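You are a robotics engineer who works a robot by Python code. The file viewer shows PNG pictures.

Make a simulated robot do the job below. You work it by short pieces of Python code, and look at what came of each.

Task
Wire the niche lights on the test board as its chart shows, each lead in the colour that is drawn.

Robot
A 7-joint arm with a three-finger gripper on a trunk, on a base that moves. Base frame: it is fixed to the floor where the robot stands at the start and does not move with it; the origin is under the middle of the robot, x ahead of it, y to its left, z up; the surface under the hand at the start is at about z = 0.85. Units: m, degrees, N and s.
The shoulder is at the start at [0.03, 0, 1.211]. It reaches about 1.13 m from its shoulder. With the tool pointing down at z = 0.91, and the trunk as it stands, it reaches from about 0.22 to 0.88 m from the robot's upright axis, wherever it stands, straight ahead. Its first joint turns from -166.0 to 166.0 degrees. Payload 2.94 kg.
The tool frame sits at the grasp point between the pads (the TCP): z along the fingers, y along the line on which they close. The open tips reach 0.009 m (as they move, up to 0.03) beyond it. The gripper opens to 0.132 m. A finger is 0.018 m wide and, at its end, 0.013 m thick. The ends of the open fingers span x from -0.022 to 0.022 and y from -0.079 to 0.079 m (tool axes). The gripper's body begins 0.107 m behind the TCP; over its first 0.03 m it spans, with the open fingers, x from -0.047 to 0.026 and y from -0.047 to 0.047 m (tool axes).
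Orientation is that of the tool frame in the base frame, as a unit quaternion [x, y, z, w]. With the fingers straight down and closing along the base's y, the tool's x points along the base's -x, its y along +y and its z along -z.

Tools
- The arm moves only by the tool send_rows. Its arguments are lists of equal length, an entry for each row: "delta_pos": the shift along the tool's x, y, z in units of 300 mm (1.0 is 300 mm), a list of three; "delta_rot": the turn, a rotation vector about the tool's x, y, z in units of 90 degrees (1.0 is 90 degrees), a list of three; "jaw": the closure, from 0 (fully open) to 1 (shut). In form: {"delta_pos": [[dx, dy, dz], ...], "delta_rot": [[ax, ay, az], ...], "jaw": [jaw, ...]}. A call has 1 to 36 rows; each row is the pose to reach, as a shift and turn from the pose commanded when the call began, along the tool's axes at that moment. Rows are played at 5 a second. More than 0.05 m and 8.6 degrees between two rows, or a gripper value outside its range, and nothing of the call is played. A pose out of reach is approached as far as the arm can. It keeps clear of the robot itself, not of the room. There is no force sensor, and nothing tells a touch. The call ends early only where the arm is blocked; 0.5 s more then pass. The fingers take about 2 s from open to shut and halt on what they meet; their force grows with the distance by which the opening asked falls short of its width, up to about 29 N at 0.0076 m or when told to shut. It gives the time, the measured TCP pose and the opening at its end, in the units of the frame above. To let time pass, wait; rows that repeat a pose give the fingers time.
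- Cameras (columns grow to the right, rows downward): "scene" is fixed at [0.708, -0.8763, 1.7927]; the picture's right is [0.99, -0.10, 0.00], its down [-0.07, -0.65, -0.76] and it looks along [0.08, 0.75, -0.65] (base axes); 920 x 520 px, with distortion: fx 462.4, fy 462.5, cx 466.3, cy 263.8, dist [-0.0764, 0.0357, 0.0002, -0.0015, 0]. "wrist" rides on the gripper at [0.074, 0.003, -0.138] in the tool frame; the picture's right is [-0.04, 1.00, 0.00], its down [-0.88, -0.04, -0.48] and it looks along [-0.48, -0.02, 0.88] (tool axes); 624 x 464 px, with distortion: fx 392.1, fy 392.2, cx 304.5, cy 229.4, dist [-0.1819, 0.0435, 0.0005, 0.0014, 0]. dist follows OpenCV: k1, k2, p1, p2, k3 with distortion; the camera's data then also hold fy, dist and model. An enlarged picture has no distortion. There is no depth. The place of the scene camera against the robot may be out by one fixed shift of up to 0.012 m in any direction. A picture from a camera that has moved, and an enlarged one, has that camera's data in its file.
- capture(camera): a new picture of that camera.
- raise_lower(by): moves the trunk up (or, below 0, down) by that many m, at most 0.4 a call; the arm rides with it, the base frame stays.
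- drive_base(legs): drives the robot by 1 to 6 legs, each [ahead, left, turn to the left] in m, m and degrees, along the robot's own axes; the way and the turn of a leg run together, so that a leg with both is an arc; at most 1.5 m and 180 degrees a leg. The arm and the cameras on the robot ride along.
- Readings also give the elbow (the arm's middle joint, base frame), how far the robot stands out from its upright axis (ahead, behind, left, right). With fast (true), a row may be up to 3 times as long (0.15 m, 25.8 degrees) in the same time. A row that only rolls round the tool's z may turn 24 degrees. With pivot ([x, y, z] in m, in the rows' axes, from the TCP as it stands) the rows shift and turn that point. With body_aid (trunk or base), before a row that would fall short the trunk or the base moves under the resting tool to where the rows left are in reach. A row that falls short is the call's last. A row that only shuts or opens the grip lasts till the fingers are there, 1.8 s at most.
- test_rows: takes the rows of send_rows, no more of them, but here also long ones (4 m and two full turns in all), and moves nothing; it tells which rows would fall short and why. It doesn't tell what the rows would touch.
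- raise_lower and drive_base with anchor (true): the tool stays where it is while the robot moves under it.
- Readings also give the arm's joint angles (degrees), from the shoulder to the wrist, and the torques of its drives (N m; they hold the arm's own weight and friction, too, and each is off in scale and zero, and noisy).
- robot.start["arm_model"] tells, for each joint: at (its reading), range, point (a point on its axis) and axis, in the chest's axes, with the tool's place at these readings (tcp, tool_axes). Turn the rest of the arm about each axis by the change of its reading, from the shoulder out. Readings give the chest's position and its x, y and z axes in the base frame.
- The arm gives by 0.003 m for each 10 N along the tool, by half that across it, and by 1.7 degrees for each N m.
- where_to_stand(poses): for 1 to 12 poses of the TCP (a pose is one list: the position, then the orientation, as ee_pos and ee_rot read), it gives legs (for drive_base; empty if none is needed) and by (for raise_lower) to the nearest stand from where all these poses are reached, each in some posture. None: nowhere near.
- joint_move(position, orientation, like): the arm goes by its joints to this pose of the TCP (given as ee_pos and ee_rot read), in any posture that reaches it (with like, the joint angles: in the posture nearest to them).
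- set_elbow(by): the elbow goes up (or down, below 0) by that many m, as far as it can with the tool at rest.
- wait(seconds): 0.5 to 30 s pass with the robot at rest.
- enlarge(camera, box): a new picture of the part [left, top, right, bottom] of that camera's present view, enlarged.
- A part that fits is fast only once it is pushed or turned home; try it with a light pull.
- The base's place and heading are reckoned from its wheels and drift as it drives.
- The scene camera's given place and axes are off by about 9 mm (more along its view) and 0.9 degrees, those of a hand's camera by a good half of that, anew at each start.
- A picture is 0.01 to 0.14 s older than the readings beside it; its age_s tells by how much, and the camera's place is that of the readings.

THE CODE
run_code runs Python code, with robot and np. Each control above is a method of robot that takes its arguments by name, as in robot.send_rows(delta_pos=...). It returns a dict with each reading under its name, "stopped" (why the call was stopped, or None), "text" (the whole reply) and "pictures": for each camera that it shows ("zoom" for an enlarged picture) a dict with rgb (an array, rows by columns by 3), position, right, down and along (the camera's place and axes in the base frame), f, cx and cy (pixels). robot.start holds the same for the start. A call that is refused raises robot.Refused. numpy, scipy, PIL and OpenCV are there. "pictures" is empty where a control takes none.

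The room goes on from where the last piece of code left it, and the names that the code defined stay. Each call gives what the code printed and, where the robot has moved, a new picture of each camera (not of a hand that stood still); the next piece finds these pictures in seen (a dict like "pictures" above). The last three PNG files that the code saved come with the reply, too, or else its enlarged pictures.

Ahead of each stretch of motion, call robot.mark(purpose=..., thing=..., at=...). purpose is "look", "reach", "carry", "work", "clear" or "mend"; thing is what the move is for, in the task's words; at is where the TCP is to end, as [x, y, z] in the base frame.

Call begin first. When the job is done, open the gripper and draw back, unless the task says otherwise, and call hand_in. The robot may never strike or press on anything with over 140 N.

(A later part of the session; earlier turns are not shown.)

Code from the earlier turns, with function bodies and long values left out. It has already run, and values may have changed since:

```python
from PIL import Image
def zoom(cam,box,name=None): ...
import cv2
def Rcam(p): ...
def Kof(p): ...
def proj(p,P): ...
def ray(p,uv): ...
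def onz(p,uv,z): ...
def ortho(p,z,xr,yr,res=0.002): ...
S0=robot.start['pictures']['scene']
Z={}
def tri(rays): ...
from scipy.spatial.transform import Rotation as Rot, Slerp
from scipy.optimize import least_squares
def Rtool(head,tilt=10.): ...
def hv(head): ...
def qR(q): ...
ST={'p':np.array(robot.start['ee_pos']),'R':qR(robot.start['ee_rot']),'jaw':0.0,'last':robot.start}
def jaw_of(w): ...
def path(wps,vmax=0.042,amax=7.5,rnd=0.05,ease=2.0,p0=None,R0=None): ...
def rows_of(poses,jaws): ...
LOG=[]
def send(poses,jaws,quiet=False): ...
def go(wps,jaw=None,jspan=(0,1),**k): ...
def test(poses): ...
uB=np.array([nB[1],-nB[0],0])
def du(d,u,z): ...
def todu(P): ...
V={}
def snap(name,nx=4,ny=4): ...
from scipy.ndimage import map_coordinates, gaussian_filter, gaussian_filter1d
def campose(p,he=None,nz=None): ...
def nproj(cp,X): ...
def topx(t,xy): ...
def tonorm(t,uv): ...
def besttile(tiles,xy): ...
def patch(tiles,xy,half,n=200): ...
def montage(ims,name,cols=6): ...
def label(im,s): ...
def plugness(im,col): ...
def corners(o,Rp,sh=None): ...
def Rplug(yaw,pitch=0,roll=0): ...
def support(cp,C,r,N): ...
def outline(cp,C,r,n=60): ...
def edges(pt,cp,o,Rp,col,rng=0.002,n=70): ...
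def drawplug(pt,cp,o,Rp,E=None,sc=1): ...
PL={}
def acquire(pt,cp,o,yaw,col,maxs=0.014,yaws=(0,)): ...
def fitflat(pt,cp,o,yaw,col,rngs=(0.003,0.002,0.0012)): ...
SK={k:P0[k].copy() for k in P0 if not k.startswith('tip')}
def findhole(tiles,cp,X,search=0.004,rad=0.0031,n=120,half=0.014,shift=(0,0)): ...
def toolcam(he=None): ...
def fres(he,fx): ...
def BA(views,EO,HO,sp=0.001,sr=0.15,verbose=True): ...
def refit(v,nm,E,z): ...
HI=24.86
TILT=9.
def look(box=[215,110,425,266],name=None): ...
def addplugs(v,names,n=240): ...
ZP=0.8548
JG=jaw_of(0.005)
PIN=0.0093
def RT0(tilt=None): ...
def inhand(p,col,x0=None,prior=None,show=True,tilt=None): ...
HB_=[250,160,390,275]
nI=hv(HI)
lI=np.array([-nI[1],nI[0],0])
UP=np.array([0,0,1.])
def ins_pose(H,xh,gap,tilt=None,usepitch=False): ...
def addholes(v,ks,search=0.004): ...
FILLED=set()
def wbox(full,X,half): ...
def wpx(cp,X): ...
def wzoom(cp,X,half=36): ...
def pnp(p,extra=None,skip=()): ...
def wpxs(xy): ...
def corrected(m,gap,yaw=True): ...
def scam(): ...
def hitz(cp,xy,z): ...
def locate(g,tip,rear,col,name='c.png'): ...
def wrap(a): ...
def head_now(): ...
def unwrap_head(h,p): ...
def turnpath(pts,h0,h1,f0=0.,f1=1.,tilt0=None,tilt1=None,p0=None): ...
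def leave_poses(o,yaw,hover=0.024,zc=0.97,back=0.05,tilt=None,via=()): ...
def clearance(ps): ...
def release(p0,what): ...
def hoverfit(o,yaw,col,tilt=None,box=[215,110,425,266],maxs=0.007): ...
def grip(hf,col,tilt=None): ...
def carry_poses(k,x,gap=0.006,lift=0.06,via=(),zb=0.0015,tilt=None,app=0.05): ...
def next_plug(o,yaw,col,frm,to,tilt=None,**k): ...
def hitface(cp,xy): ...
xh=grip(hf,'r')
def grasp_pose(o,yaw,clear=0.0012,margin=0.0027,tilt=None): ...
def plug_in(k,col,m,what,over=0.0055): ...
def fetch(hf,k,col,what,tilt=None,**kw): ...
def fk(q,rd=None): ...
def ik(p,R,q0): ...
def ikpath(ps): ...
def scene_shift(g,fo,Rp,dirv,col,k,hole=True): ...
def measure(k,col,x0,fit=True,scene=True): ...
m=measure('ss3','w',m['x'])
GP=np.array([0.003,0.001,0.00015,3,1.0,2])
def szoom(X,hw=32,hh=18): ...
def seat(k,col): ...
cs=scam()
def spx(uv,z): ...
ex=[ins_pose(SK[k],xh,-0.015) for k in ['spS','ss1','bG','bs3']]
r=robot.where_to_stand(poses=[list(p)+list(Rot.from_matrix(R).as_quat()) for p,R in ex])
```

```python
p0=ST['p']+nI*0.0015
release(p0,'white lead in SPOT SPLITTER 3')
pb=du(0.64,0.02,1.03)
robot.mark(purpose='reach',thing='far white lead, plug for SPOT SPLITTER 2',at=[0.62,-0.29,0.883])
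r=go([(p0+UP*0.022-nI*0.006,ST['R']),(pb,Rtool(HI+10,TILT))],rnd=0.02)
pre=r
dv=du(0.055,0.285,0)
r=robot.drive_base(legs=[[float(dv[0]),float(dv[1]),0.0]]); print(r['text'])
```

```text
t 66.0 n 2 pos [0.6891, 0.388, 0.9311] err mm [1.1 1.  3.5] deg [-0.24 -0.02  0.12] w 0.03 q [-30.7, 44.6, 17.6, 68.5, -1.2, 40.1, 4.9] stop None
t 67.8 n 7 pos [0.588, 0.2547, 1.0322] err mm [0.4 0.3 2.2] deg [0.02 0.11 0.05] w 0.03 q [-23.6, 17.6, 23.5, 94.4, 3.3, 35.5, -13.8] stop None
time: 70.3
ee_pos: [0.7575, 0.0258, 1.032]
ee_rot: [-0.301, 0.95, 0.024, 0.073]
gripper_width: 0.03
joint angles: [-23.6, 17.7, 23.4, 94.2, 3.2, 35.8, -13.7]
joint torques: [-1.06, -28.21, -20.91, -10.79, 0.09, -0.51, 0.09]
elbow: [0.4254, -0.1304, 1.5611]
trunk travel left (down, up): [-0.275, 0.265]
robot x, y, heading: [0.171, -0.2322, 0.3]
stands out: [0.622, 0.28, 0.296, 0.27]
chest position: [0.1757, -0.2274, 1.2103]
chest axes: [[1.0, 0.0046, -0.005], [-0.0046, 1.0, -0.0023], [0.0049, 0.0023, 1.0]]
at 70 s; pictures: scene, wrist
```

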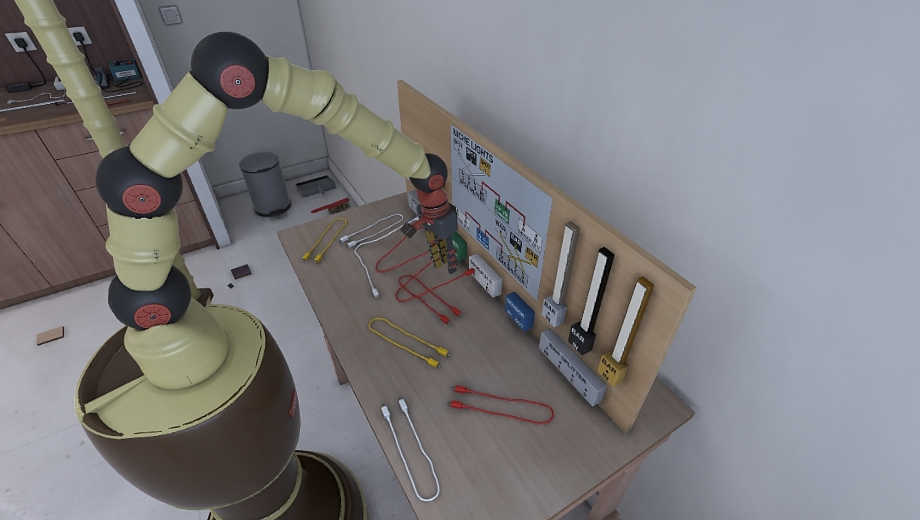

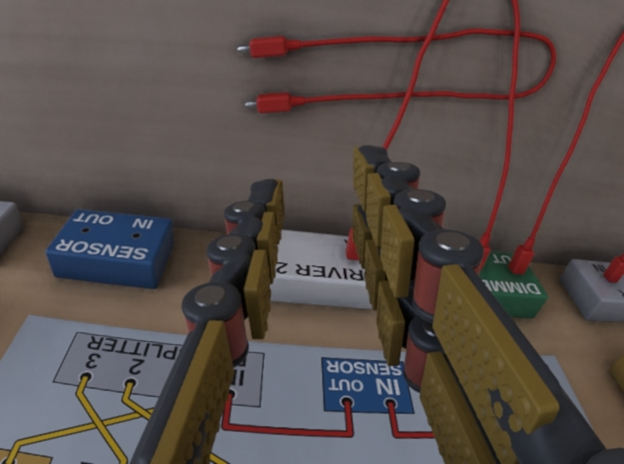

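```python
Z['t']=zoom('scene',[350,260,570,400],'b.png')
PL['R3a']['o'],PL['R3a']['yaw']=locate(Z['t'],topx(Z['t'],nproj(scam(),PL['R3a']['o']+hv(-52.5)*PIN)[0][0]),topx(Z['t'],nproj(scam(),PL['R3a']['o']-hv(-52.5)*0.03)[0][0]),'r',None)
PL['R3b']['o'],PL['R3b']['yaw']=locate(Z['t'],topx(Z['t'],nproj(scam(),PL['R3b']['o']+hv(-53.6)*PIN)[0][0]),topx(Z['t'],nproj(scam(),PL['R3b']['o']-hv(-53.6)*0.03)[0][0]),'r',None)
snap('v5'); full=V['v5']['full']; T5=V['v5']['tiles']; cp=campose(full); ims=[];hob=[];eob=[]
for k in ['sI','sO']:
    xy,rad,e,im=findhole(T5,cp,SK[k],search=0.008,n=150,half=0.018); hob.append((k,xy)); ims.append(label(im,k+' %.1f'%(rad*2e3)))
for nm,o_,y_ in [('R3a',PL['R3a']['o'],PL['R3a']['yaw']),('R3b',PL['R3b']['o'],PL['R3b']['yaw']),('dO',SK['dO']-nI*0.0003,HI)]:
    xy,z=nproj(cp,o_-hv(y_)*0.012); pt=patch(T5,xy[0],0.032/z[0],220); o2,y2=acquire(pt,cp,o_,y_,'r',maxs=0.01); o2,y2,E,e=fitflat(pt,cp,o2,y2,'r'); print(nm,((o2-o_)*1e3).round(1),round(y2-y_,1),e)
    eob.append((o_,y_,E)); ims.append(label(drawplug(pt,cp,o2,Rplug(y2),E),nm))
montage(ims,'a.png')
def res(x):
    c=campose(full,nz=x); out=[(nproj(c,SK[k])[0][0]-xy)/0.0004 for k,xy in hob]
    for o_,y_,E in eob:
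        C,r_=corners(o_,Rplug(y_)); out.append(((E[0]*E[1]).sum(1)-support(c,C,r_,E[1]))/0.004)
    return np.r_[np.concatenate(out),x[:3]/[0.01,0.01,0.001],x[3:]/np.radians([0.12,0.12,1])]
s=least_squares(res,np.zeros(6),x_scale=1e-3); print((s.x[:3]*1e3).round(1),np.degrees(s.x[3:]).round(2),np.sqrt(np.mean(s.fun**2)),s.fun[:4]); reg=s.x
```

```text
scene plug [ 0.7581 -0.033   0.8548] du [0.672 0.353 0.855] yaw -53.7 e 0.04
scene plug [ 0.792  -0.0083  0.8548] du [0.713 0.345 0.855] yaw -53.6 e 0.02
snap v5 21.2 s None [ 0.678  -0.0266  1.1571]
R3a [-2.1  6.8  0. ] -0.4 0.01694291531186469
R3b [-2.1  6.9  0. ] 0.2 0.023047303052276855
dO [-3.3  6.4  0. ] 1.5 0.12293114000178065
[ 2.4 -6.9  0. ] [ 0.09  0.08 -0.13] 0.2002181602635965 [ 0.23808792 -0.53935404  0.23411402  0.48993033]
at 70 s; pictures: b.png, a.png
```

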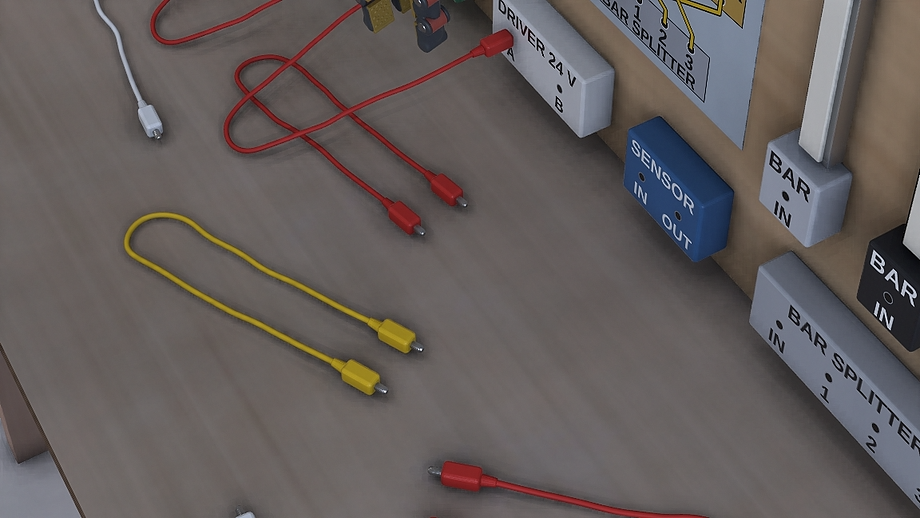

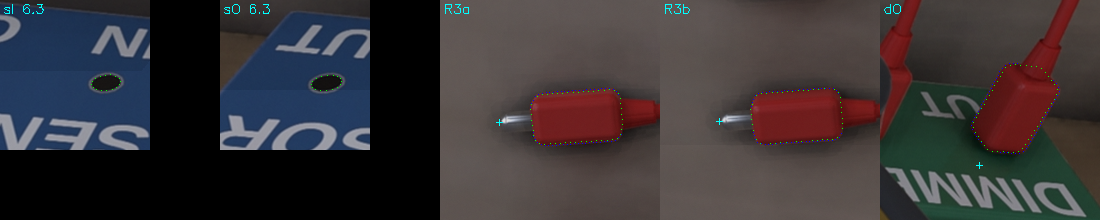

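```python
c0=campose(full)[0]; Rm=Rot.from_rotvec([0,0,reg[5]]).as_matrix(); TM=[Rm,c0+np.r_[reg[:2],0]-Rm@c0]
_campose0=campose
def campose(p,he=None,nz=None):
    if he is not None: return _campose0(p,he,nz)
    o,R=_campose0(p); o=TM[0]@o+TM[1]; R=TM[0]@R
    if nz is not None: o=o+nz[:3]; R=Rot.from_rotvec(nz[3:]).as_matrix()@R
    return o,R
def tomap(r):
    r['ee_pos']=(TM[0]@np.array(r['ee_pos'])+TM[1]).round(4).tolist(); r['ee_rot']=Rot.from_matrix(TM[0]@qR(r['ee_rot'])).as_quat().tolist()
    r['chest position']=(TM[0]@np.array(r['chest position'])+TM[1]).tolist(); return r
def send(poses,jaws,quiet=False):
    r=None
    for i in range(0,len(poses),36):
        ps=poses[i:i+36]; js=jaws[i:i+36]
        r=tomap(dict(robot.send_rows(**rows_of(ps,js))))
        ST['p'],ST['R'],ST['jaw'],ST['last']=np.array(ps[-1][0]),ps[-1][1],js[-1],r
        ep=np.array(r['ee_pos'])-ST['p']; er=Rot.from_matrix(qR(r['ee_rot'])@ST['R'].T).as_rotvec(degrees=True)
        LOG.append((ST['p'],ST['R'],{k:v for k,v in r.items() if k!='pictures'}))
        if not quiet: print('t',r['time'],'n',len(ps),'pos',r['ee_pos'],'err mm',(ep*1e3).round(1),'deg',er.round(2),'w',r['gripper_width'],'q',r['joint angles'],'stop',r['stopped'])
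        if r['stopped']: print(r['text']); raise RuntimeError('stopped')
    return r
r=tomap(dict(r)); ST['last']=r
tc=toolcam(); o,R=campose(full); Rt=R@tc[1].T; pt_=o-Rt@tc[0]; print(pt_,r['ee_pos'],Rot.from_matrix(Rt@ST['R'].T).as_rotvec(degrees=True).round(2))
ST['p']=np.r_[(0.5*(pt_+r['ee_pos']))[:2]+[0.0002,0.0005],ST['p'][2]]; ST['R']=Rot.from_euler('z',0.13,degrees=True).as_matrix()@ST['R']
BASE=np.array(r['chest position'][:2])-[0.005,0.003]; print(BASE,todu(np.r_[BASE,0]))
Z['t']=zoom('scene',[350,380,570,515],'b.png')
```

```text
[0.75932207 0.01841117 1.03220603] [0.76, 0.0187, 1.032] [0.01 0.13 0.19]
[ 0.17262844 -0.23621747] [0.05562237 0.28723757 0.        ]
at 70 s; pictures: b.png
```

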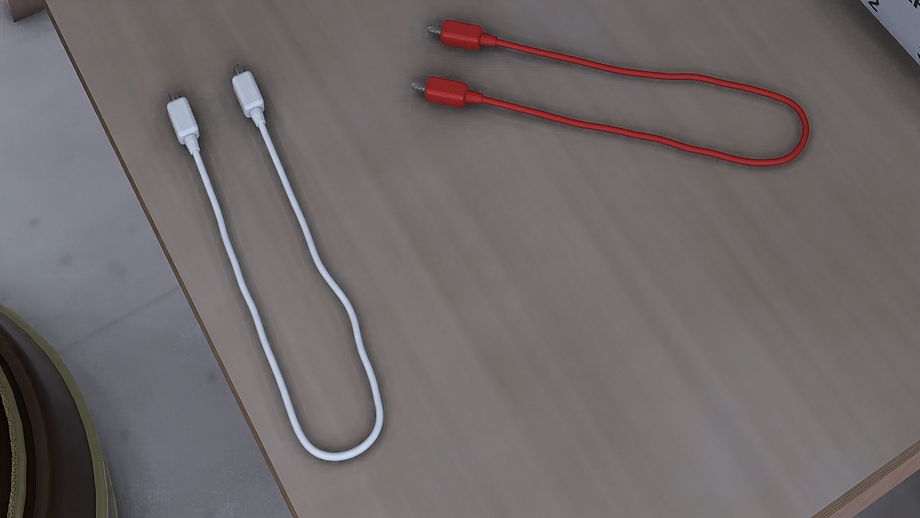

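```python
o,yaw=locate(Z['t'],(171,90),(190,142),'w',name=None)
pg,Rg=grasp_pose(o,yaw); ph=pg+UP*0.024
w=turnpath([ph+UP*0.045+(ST['p']-ph)*[1,1,0]*0.08],head_now(),yaw)+[(ph,Rg)]
ps=path(w,rnd=0.04); clearance(ps); Q=ikpath(ps)
robot.mark(purpose='reach',thing='far white lead, plug for SPOT SPLITTER 2',at=pg.tolist())
send(ps,[ST['jaw']]*len(ps))
hf=hoverfit(o,yaw,'w')
```

```text
scene plug [ 0.5906 -0.2785  0.8548] du [0.416 0.503 0.855] yaw 109.5 e 0.03
face clearance mm [93, 109, 130, 153, 175, 199, 222, 244, 266, 290, 314, 333, 346, 350] table 24.9
ik end [  15.4    8.8   42.3  107.3   16.3   27.6 -139.5    0. ] min [ -23.    5.   24.   95.    4.   28. -139.    0.] max [ 15.  18.  42. 109.  17.  35. -16.   0.]
t 74.2 n 14 pos [0.6001, -0.3065, 0.9086] err mm [-0.2 -0.6  2. ] deg [ 0.04  0.1  -0.09] w 0.03 q [15.2, 8.0, 42.2, 107.9, 16.0, 27.9, -139.1] stop None
wrist plug [ 0.5899 -0.2794  0.8548] yaw 109.6 e 0.07 moved [-0.7 -0.9  0. ] | free dz 1.0 ypr [109.5  -0.2   0.7] | tcp-cmd [-1.7 -0.8  1.7]
at 74 s; pictures: scene, wrist, a.png
```

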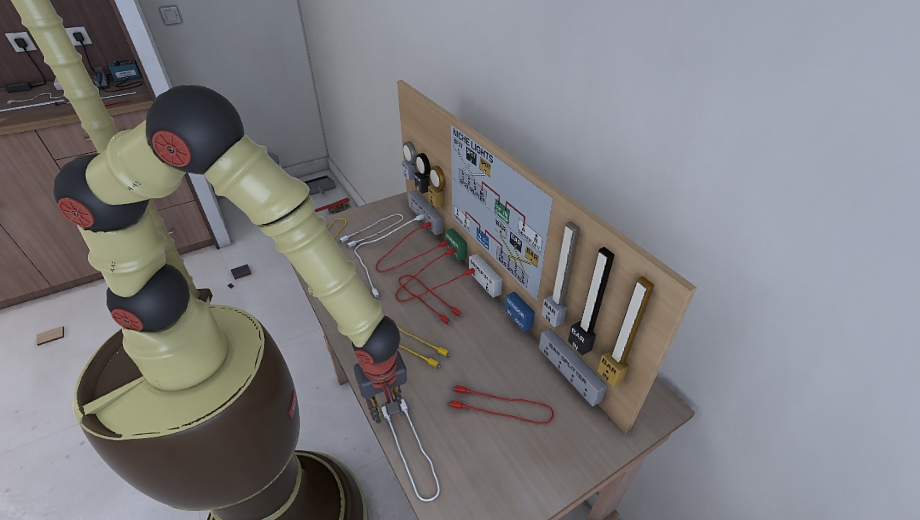

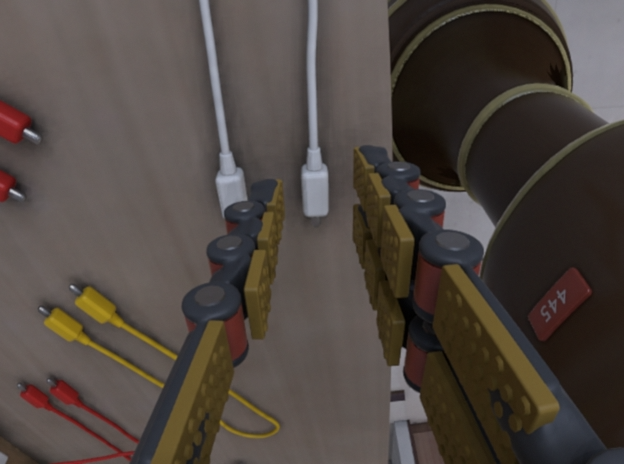

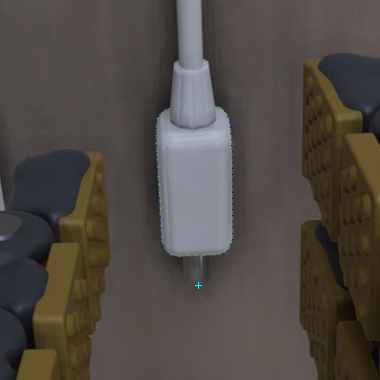

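```python
BIAS={'r':0.0008,'w':0.0017,'y':0.0012}
def grip(hf,col,tilt=None,dyaw=0.,side=0.):
    dz=0.3*(ST['last']['ee_pos'][2]-hf['tcp'][2])-0.35*(hf['free'][2]-ZP-BIAS[col])
    tcp=hf['tcp']+UP*dz; o=hitz((hf['cp'][0]+UP*dz,hf['cp'][1]),nproj(hf['cp'],hf['o'])[0][0],ZP); y=hf['yaw']
    o=o-hv(y)*0.016+hv(y+dyaw)*0.016+hv(y+90)*side
    pg,Rg=grasp_pose(o,y+dyaw,tilt=tilt); pg=pg+(ST['p']-tcp)
    ps=path([(pg,Rg)],ease=2.5); n=len(ps)
    r=send(ps+[(pg,Rg)],[ST['jaw']]*n+[JG])
    p=look(HB_); x,im=inhand(p,col,[0.029,-0.0004,-0.0272,-1,0,0],prior=np.array([0.003,0.001,0.001,3,1.5,2]),tilt=tilt)
    x[0]+=BIAS[col]*0.7; x[2]-=BIAS[col]*0.7
    Image.fromarray(im).save('b.png')
    assert 0.011<r['gripper_width']<0.015, 'odd width'
    return x
xh=grip(hf,'w')
top=du(0.555,0.075,1.39)
w=[(ST['p']+UP*0.03,ST['R'])]+turnpath([du(0.50,0.55,1.15),du(0.54,0.52,1.39),top],head_now(),HI+10,p0=ST['p']+UP*0.03,f1=0.8)
ps=path(w,rnd=0.10,vmax=0.045,ease=4); print(len(ps)); Q=ikpath(ps)
robot.mark(purpose='carry',thing='far white lead, plug for SPOT SPLITTER 2',at=ins_pose(SK['ss2'],xh,0.006)[0].tolist())
r=send(ps,[JG]*len(ps))
Z['t']=zoom('scene',[240,100,500,330],'b.png')
```

```text
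t 75.9 n 3 pos [0.6006, -0.306, 0.883] err mm [-0.6 -0.2  2.5] deg [ 0.01  0.26 -0.13] w 0.0132 q [15.1, 10.7, 44.0, 106.0, 17.4, 25.5, -140.5] stop None
inhand mm [ 27.45  -0.28 -26.62] ypr [-0.8  0.1  0.2] sd [0.36 0.05 0.38] [0.1 1.2 0.6] n 86 rms 0.52
25
ik end [-52.1  -1.7  10.5  86.2  -2.9  76.4  18.    0. ] min [ -52.  -10.   10.   86.   -3.   26. -140.    0.] max [ 15.  11.  44. 108.  17.  79.  18.   0.]
t 82.2 n 25 pos [0.5336, 0.1651, 1.394] err mm [-0.5 -3.3  4. ] deg [-0.12  0.18 -0.08] w 0.0132 q [-51.7, -2.8, 11.0, 86.1, -2.6, 77.1, 17.5] stop None
at 83 s; pictures: scene, wrist, b.png
```

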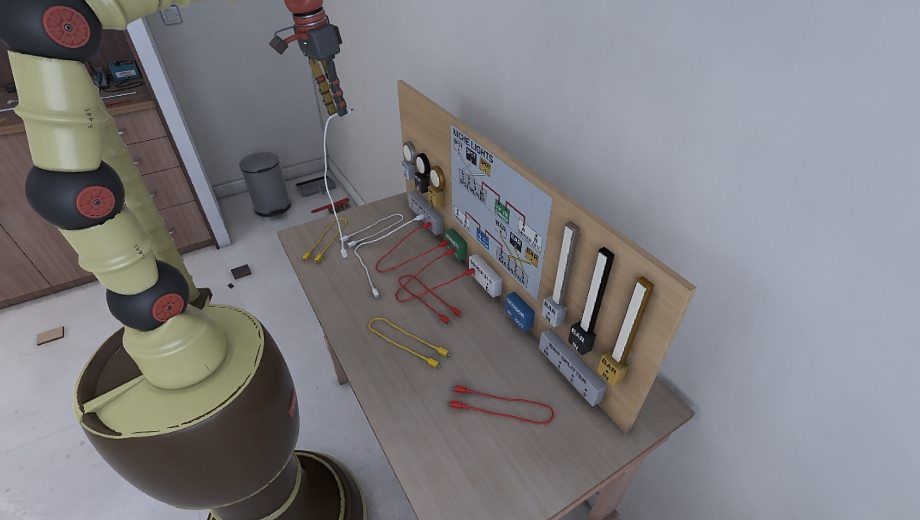

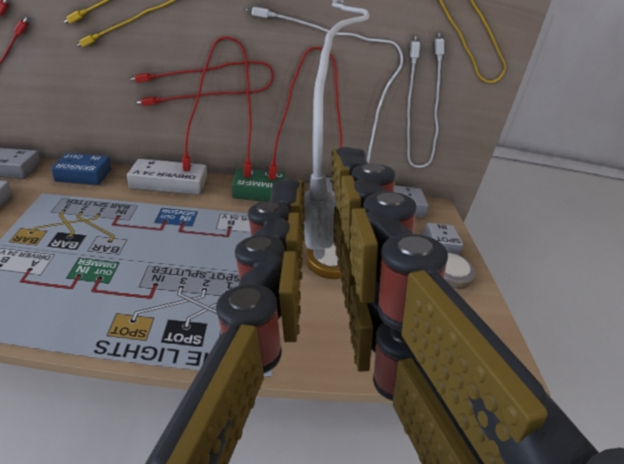

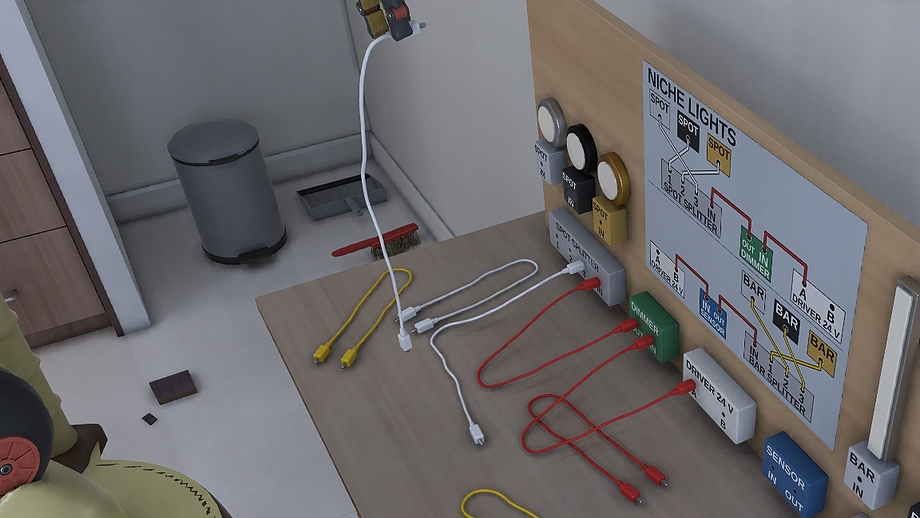

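```python
def hitu(cp,xy,u):
    d=cp[1]@np.r_[xy,1]; return cp[0]+d*(u-cp[0]@uB)/(d@uB)
print('free tip',todu(hitu(scam(),tonorm(Z['t'],(407,351)),0.087)).round(3))
x=xh.copy(); x[3]-=0.5; pi_,Ri=ins_pose(SK['ss2'],x,0.006); pi_=pi_-UP*0.002+lI*0.001
w=turnpath([du(0.528,0.07,1.31),du(0.66,-0.03,1.21),du(0.72,-0.10,1.07),pi_-nI*0.04+UP*0.008],head_now(),HI-x[3])+[(pi_,Ri)]
ps=path(w,rnd=0.05,vmax=0.038,ease=3); clearance(ps); Q=ikpath(ps)
r=send(ps,[JG]*len(ps))
m=measure('ss2','w',xh)
```

```text
free tip [0.498 0.087 0.974]
face clearance mm [232, 238, 248, 243, 219, 194, 169, 144, 124, 109, 96, 83, 73, 66, 62, 58, 41, 22, 16] table 47.2
ik end [-56.6  51.6  17.7  54.7  -6.   48.3  34.5   0. ] min [-58.  -5.  12.  55.  -7.  46.  18.   0.] max [-52.  52.  21.  94.  -3.  76.  36.   0.]
t 90.2 n 19 pos [0.6538, 0.4248, 0.9294] err mm [-1.9  0.8  0.5] deg [-0.04  0.27 -0.1 ] w 0.0132 q [-57.0, 49.2, 19.2, 56.0, -6.2, 47.6, 34.9] stop None
pnp ['ss2'] [0.  0.5 0.2] [ 0.02 -0.01  0.01] res 0.0
scene: shift along ray 1.1 mm, quality 3.6, hole off [-0.2 -0.2]
inhand [ 29.2  -0.2 -28.6] [-0.7  0.2  1.9] HOLE-TIP fwd,left,up [ 6.05 -2.78  1.82] yaw err 0.6 pitch 0.2 tcp-cmd [-1.3  1.2  1. ]
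at 91 s; pictures: scene, wrist, a.png
```

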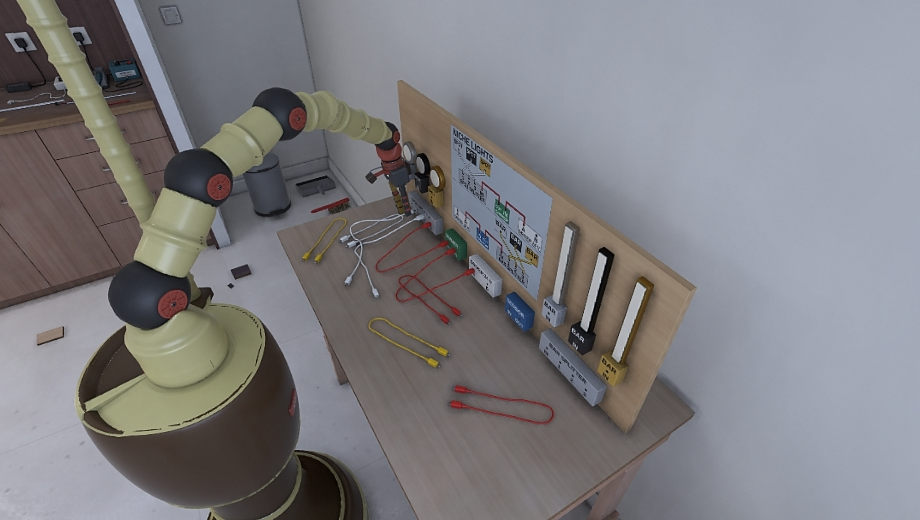

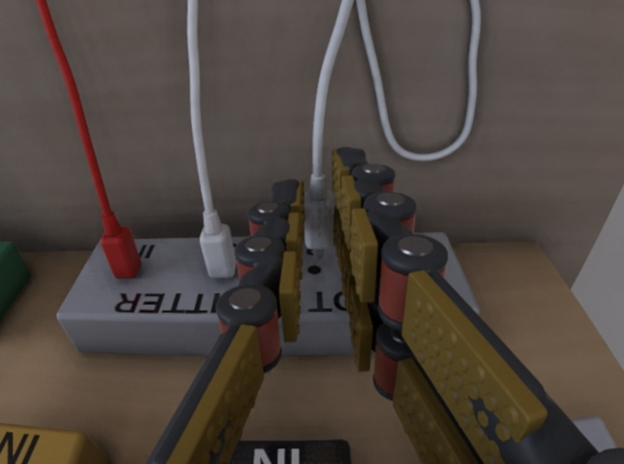

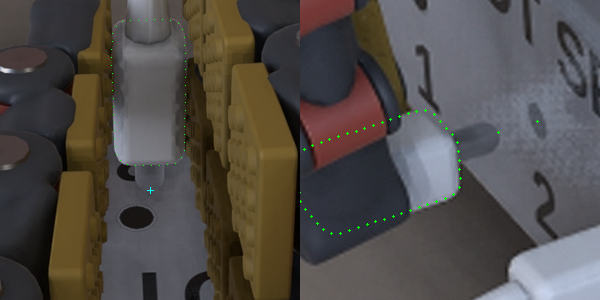

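```python
r=send([corrected(m,0.0025)],[JG])
m=measure('ss2','w',m['x'])
```

```text
t 91.2 n 1 pos [0.6576, 0.4239, 0.9311] err mm [-2.3  0.6  0.4] deg [0.02 0.18 0.07] w 0.0132 q [-56.7, 49.4, 19.0, 55.8, -6.1, 47.9, 35.1] stop None
pnp ['ss2'] [-0.6 -0.2 -0.6] [-0.01  0.04  0.  ] res 0.1
scene: shift along ray 0.0 mm, quality 3.3, hole off [-0.3 -0.1]
inhand [ 29.2  -0.4 -28.6] [-1.5  0.6  1.6] HOLE-TIP fwd,left,up [ 3.05  1.16 -0.01] yaw err -0.6 pitch 0.4 tcp-cmd [-1.2  0.2  1. ]
at 91 s; pictures: scene, wrist, a.png
```

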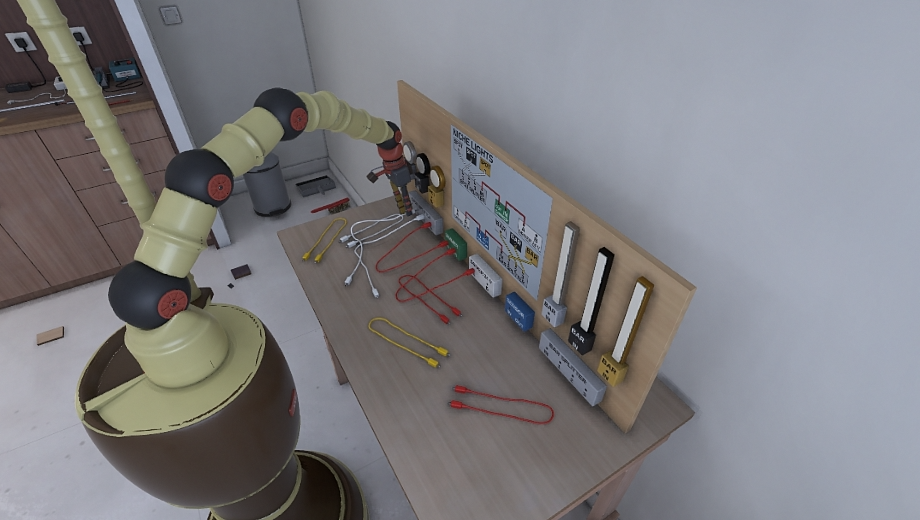

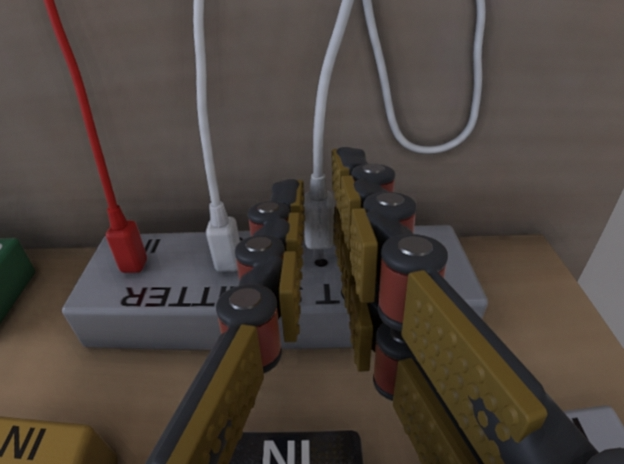

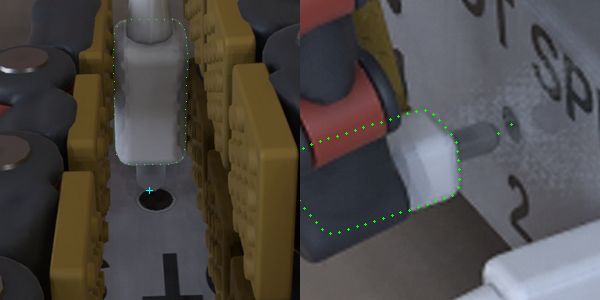

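```python
m['e'][1]=0.00085; m['yaw']=0
def plug_in(k,col,m,what,over=0.006):
    robot.mark(purpose='work',thing=what,at=corrected(m,-PIN)[0].tolist())
    g0=m['e'][0]
    gs=([min(0.003,g0-0.002)] if g0>0.004 else [])+[0.0005,-0.004,-0.009,-PIN-over+0.002,-PIN-over]
    push=[corrected(m,g) for g in gs]
    r=send(push,[JG]*len(gs)); tq=r['joint torques']; lag=(ST['p']-np.array(r['ee_pos']))@nI
    print('push torques',tq,'lag mm %.1f'%(lag*1e3))
    m1=measure(k,col,m['x'],scene=False)
    load=-np.hypot(tq[5]+0.4,0)
    if m1['e'][0]>-0.0083 or tq[5]>-3.0:
        print('NOT HOME'); return m1
    pull=float(np.clip((0.7-tq[5])/0.55*1e-3,0.008,0.0135)); p0=ST['p'].copy(); R0=ST['R']
    r=send([(p0-nI*pull*f,R0) for f in (0.55,1)],[JG]*2); print('pull %.1f torques'%(pull*1e3),r['joint torques'])
    m2=measure(k,col,m['x'])
    if m2['e'][0]<-0.0080: FILLED.add(k); print(k,'HOLDS')
    return m2
m2=plug_in('ss2','w',m,'far white lead, plug into SPOT SPLITTER 2')
Z['t']=zoom('scene',[285,190,455,305],'b.png')
```

```text
t 92.3 n 5 pos [0.6704, 0.429, 0.9317] err mm [-5.8 -2.8  1. ] deg [-0.46  0.66  0.27] w 0.0132 q [-56.0, 52.6, 17.1, 52.2, -5.4, 50.9, 33.6] stop None
push torques [7.91, -41.96, -28.5, -17.19, -2.07, -3.17, 0.17] lag mm 6.4
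pnp [] [0. 0. 0.] [0. 0. 0.] res 0.0
inhand [ 28.8  -0.7 -28.5] [-2.5  0.6 -1.6] HOLE-TIP fwd,left,up [-9.2  -1.03  0.94] yaw err -1.5 pitch -0.1 tcp-cmd [-6.9 -0.6  0.4]
t 94.3 n 2 pos [0.6702, 0.4287, 0.9313] err mm [1.3 0.3 0.6] deg [0.12 0.2  0.19] w 0.0132 q [-56.2, 51.2, 17.9, 53.6, -5.7, 49.2, 34.0] stop None
pull 8.0 torques [1.07, -41.12, -24.14, -11.4, -0.32, 0.53, 0.17]
pnp [] [0. 0. 0.] [0. 0. 0.] res 0.0
inhand [ 28.8  -0.7 -28.5] [-2.5  0.7 -1.5] HOLE-TIP fwd,left,up [-9.5   0.46 -0.03] yaw err -1.6 pitch 0.5 tcp-cmd [1.  1.3 0.9]
ss2 HOLDS
at 94 s; pictures: scene, wrist, a.png, b.png
```

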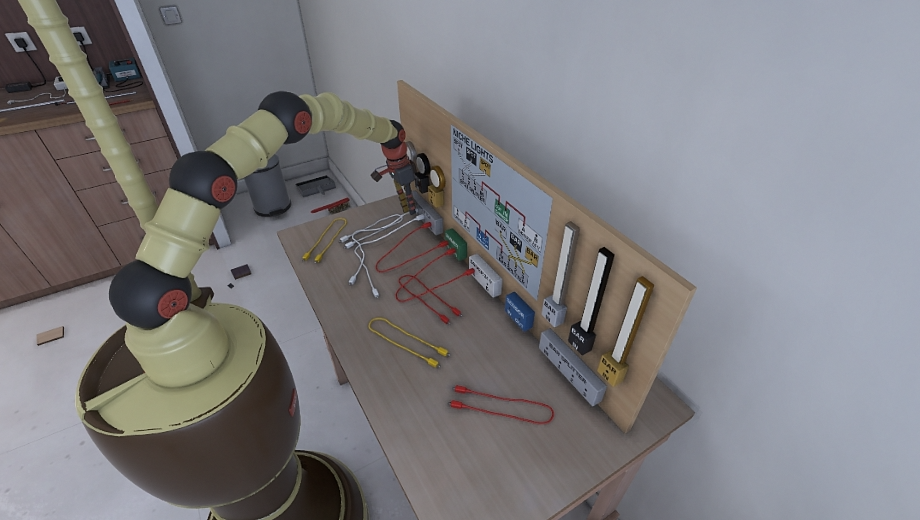

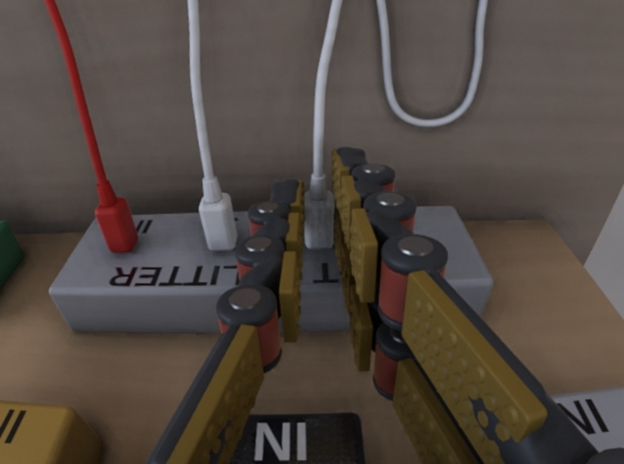

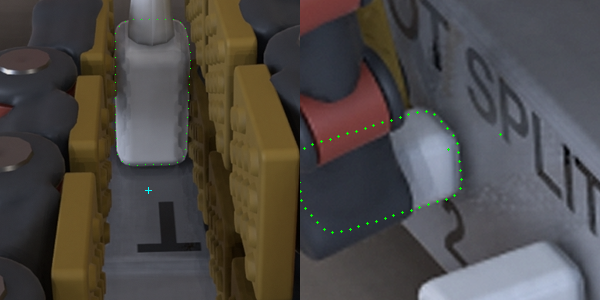

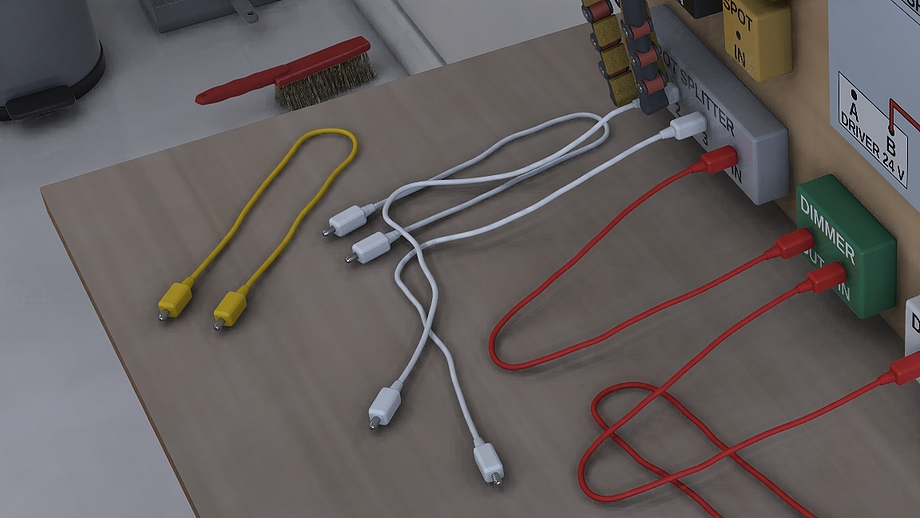

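```python
o,yaw=locate(Z['t'],(372,428),(396,386),'w',name='a.png')
pg,_=grasp_pose(o,yaw); print('rel',wrap(yaw-np.degrees(np.arctan2(pg[1]-BASE[1],pg[0]-BASE[0]))))
p0,ps=leave_poses(o,yaw); print(len(ps)); Q=ikpath(ps); clearance(ps)
montage([seat('ss3','w')],'b.png')
```

```text
scene plug [0.4854 0.1496 0.8548] du [0.503 0.071 0.855] yaw -110.5 e 0.03
rel -162.5093388004331
23
ik end [-55.3  20.6  37.5  90.3  -3.2  40.1 168.7   0. ] min [-59.  18.  18.  53. -12.  40.  34.   0.] max [-55.  51.  37.  90.  -3.  50. 169.   0.]
face clearance mm [3, 22, 49, 57, 66, 75, 85, 96, 106, 115, 125, 136, 147, 152, 159, 166, 172, 174, 172, 170, 178, 184, 186] table 24.9
ss3 gap mm 0.06 side,up [-0.08 -0.1 ] ypr [-0.1  0.   4. ]
at 94 s; pictures: a.png, b.png
```

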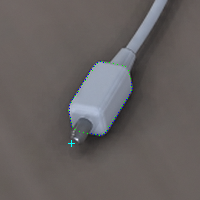

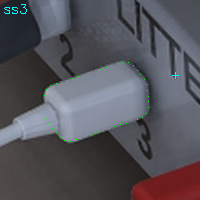

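```python
p0,ps=leave_poses(o,yaw+1.0,zc=0.975)
t=robot.test_rows(**rows_of(ps,[ST['jaw']]*len(ps)))['text']; print(t); assert 'every row' in t
hf=next_plug(o,yaw+1.0,'w','far white lead in SPOT SPLITTER 2','white lead from socket 2, plug for the gold SPOT',zc=0.975)
```

```text
every row is in reach
face clearance mm [3, 21, 47, 56, 65, 75, 85, 95, 106, 115, 125, 136, 147, 153, 160, 167, 173, 176, 174, 171, 180, 186, 187] table 24.9
t 95.5 n 2 pos [0.6691, 0.4297, 0.9332] err mm [-1.6  0.4  2.5] deg [0.15 0.09 0.19] w 0.0298 q [-56.2, 51.3, 17.8, 53.5, -5.8, 49.3, 34.0] stop None
t 101.1 n 23 pos [0.4938, 0.1789, 0.9091] err mm [-1.3  1.8  2.5] deg [ 0.04  0.02 -0.03] w 0.0298 q [-55.9, 20.0, 37.8, 90.2, -3.3, 40.5, 168.2] stop None
wrist plug [0.4842 0.1484 0.8548] yaw -109.6 e 0.15 moved [-1.2 -1.2  0. ] | free dz 2.2 ypr [-109.4    0.2   -1.1] | tcp-cmd [-2.   1.4  2.8]
at 101 s; pictures: scene, wrist, a.png
```

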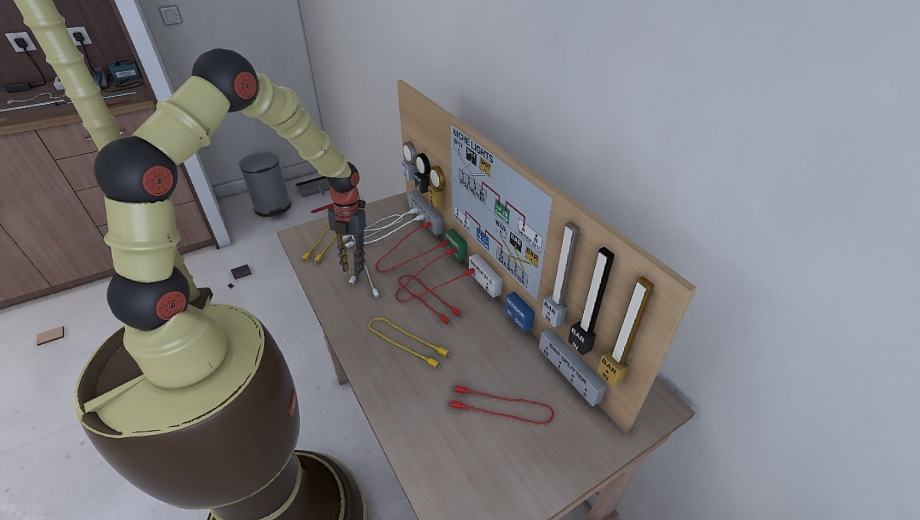

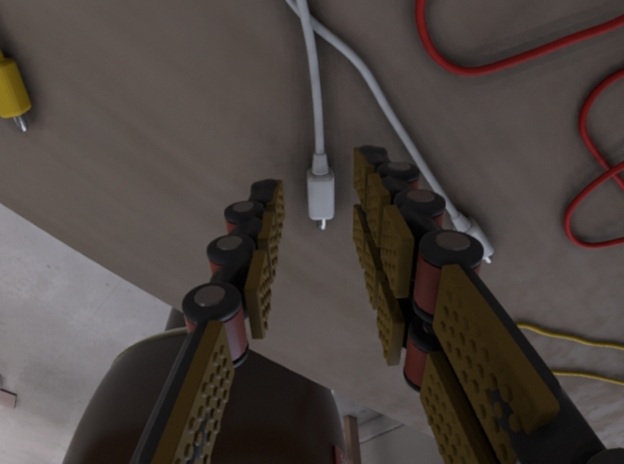

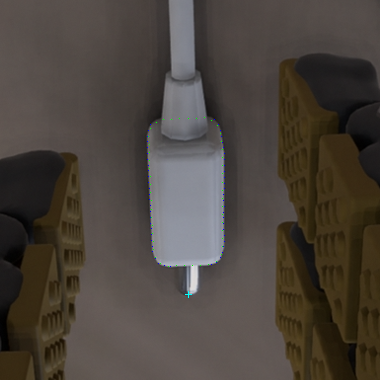

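```python
m=fetch(hf,'spG','w','white lead from socket 2, plug for the gold SPOT',lift=0.10,via=[du(0.62,0.02,1.04)],app=0.045,zb=0.001)
```

```text
t 103.0 n 3 pos [0.4947, 0.1744, 0.8825] err mm [-1.3 -0.2  2.5] deg [-0.03  0.11  0.07] w 0.0132 q [-55.6, 23.2, 37.1, 90.7, -3.6, 37.6, 168.3] stop None
inhand mm [ 26.3   -0.17 -25.58] ypr [-0.6  0.1  0.5] sd [0.4  0.07 0.41] [0.2 1.3 0.6] n 85 rms 0.54
face clearance mm [187, 191, 199, 209, 213, 213, 209, 205, 197, 186, 175, 164, 153, 139, 125, 111, 98, 85, 73, 56, 25, 15] table 8.8
t 107.9 n 22 pos [0.7017, 0.3239, 1.0411] err mm [-1.5  0.1  2.4] deg [ 0.15 -0.03  0.09] w 0.0132 q [-49.3, 34.2, 19.6, 68.2, -4.6, 49.2, 26.2] stop None
pnp ['spG', 'ss1', 'spK'] [-0.3 -1.1 -0.3] [-0.01 -0.02 -0.03] res 0.3
scene: shift along ray 1.1 mm, quality 2.3, hole off [-0.3 -0.2]
inhand [ 27.9  -0.5 -27.6] [-1.7  0.2  0.9] HOLE-TIP fwd,left,up [ 7.14 -0.41 -0.39] yaw err -0.4 pitch 0.3 tcp-cmd [-1.8 -0.1  2.1]
at 108 s; pictures: scene, wrist, b.png, a.png
```

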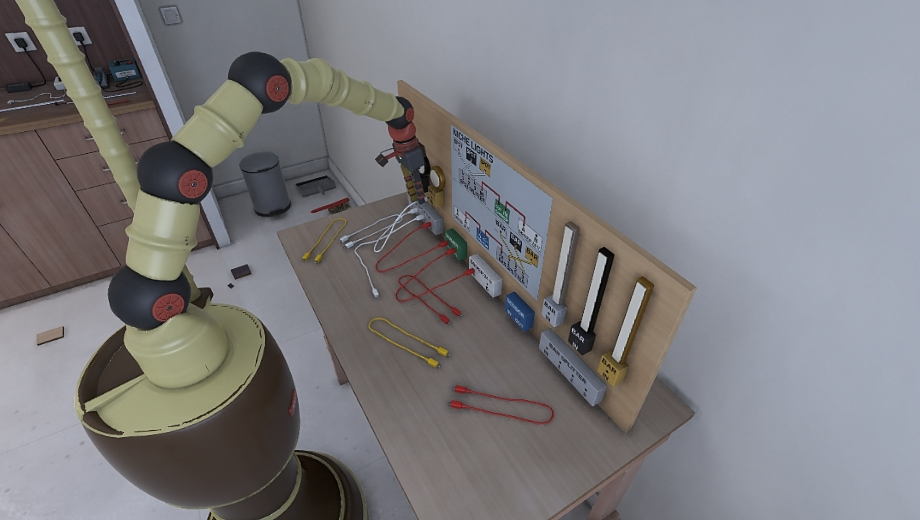

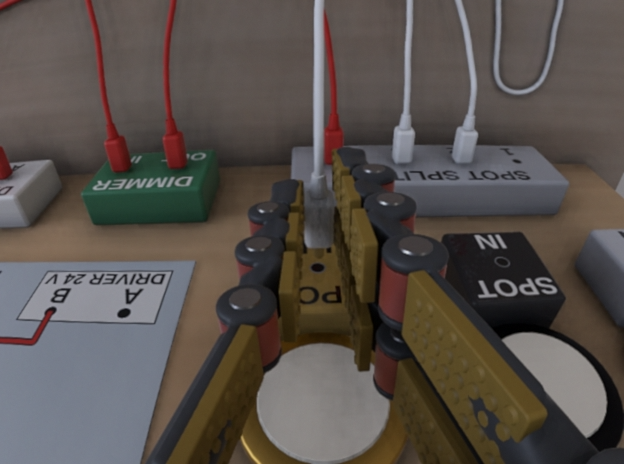

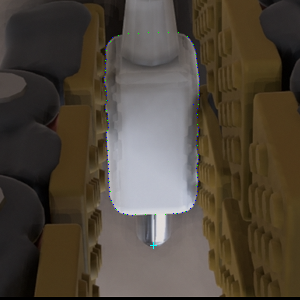

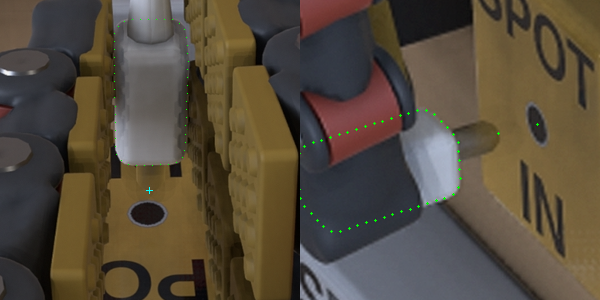

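```python
m2=plug_in('spG','w',m,'white lead, plug into the gold SPOT')
Z['t']=zoom('scene',[305,170,465,305],'b.png')
```

```text
t 109.4 n 6 pos [0.7184, 0.3303, 1.0417] err mm [-5.4 -2.4  3.4] deg [-0.4   0.65  0.15] w 0.0132 q [-48.5, 38.2, 17.7, 63.7, -3.9, 52.5, 24.2] stop None
push torques [5.12, -36.46, -26.73, -18.11, -1.53, -4.33, -0.02] lag mm 5.9
pnp ['ss1', 'spK'] [-0.1  0.3 -0.1] [0.06 0.01 0.  ] res 0.1
inhand [ 28.   -0.7 -27.6] [-2.6  0.3  0.3] HOLE-TIP fwd,left,up [-9.63  0.5   0.26] yaw err -0.8 pitch -0.5 tcp-cmd [-6.6 -2.4  2.4]
t 110.1 n 2 pos [0.7181, 0.33, 1.0413] err mm [2.6 1.2 3. ] deg [0.17 0.2  0.29] w 0.0132 q [-48.6, 36.8, 18.4, 65.2, -4.0, 51.0, 24.5] stop None
pull 9.1 torques [1.19, -35.1, -23.17, -12.92, -0.33, -0.13, 0.08]
pnp ['ss1', 'spK'] [ 0.5 -0.2  0.6] [-0.05 -0.02 -0.  ] res 0.2
inhand [ 28.1  -0.8 -27.6] [-3.2  0.5 -1.6] HOLE-TIP fwd,left,up [-9.67  0.78  0.2 ] yaw err -1.4 pitch 0.4 tcp-cmd [1.6 1.1 2. ]
spG HOLDS
at 110 s; pictures: scene, wrist, a.png, b.png
```

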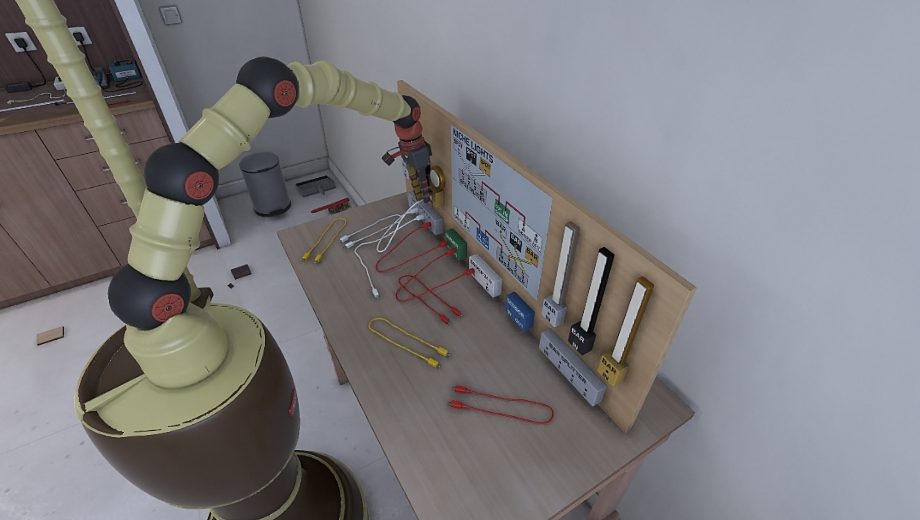

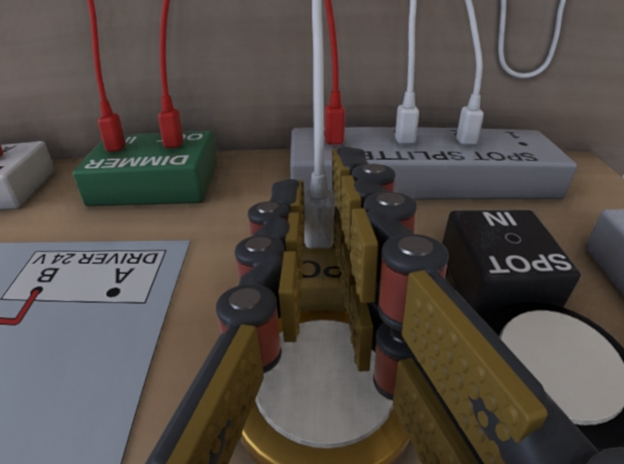

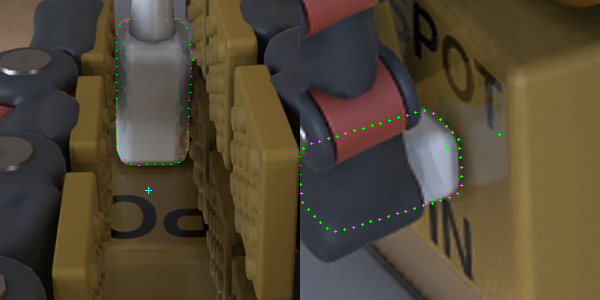

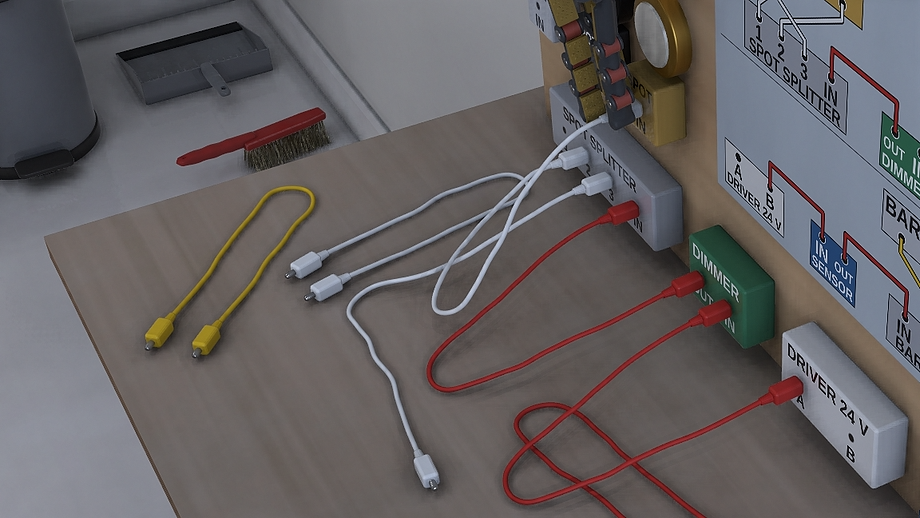

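```python
BIAS['w']=0.0022
o,yaw=locate(Z['t'],(286,277),(327,253),'w',name=None)
p0,ps=leave_poses(o,yaw,zc=1.0); Q=ikpath(ps); assert len(ps)<=36 and np.abs(Q[:,6]).max()<170
hf=next_plug(o,yaw,'w','white lead in the gold SPOT','left white lead, plug for SPOT SPLITTER 1',zc=1.0)
```

```text
scene plug [0.4386 0.3596 0.8548] du [ 0.55  -0.139  0.855] yaw -136.3 e 0.06
ik end [ -65.6   42.1   24.8   66.     4.2   55.3 -160.5    0. ] min [ -66.   27.   18.   65.   -4.   48. -161.    0.] max [-49.  42.  25.  75.  11.  62.  25.   0.]
face clearance mm [2, 14, 31, 43, 47, 51, 56, 62, 65, 69, 74, 80, 83, 84, 85, 87, 87, 80, 73, 69, 66, 65, 66, 69, 74, 81, 85, 90, 98, 105, 109, 110] table 24.9
t 111.7 n 2 pos [0.7157, 0.33, 1.0391] err mm [-1.7  0.3  0.8] deg [0.17 0.2  0.29] w 0.0299 q [-48.7, 36.6, 18.5, 65.5, -4.1, 50.8, 24.6] stop None
t 118.4 n 32 pos [0.4565, 0.3799, 0.9101] err mm [-3.1  0.1  3.5] deg [0.1  0.2  0.19] w 0.0299 q [-66.0, 40.9, 25.7, 66.4, 4.4, 55.1, -160.6] stop None
wrist plug [0.4384 0.3587 0.8548] yaw -136.3 e 0.08 moved [-0.2 -0.9  0. ] | free dz 1.2 ypr [-136.8   -0.    -1. ] | tcp-cmd [-2.6 -0.   2.5]
at 118 s; pictures: scene, wrist, a.png
```

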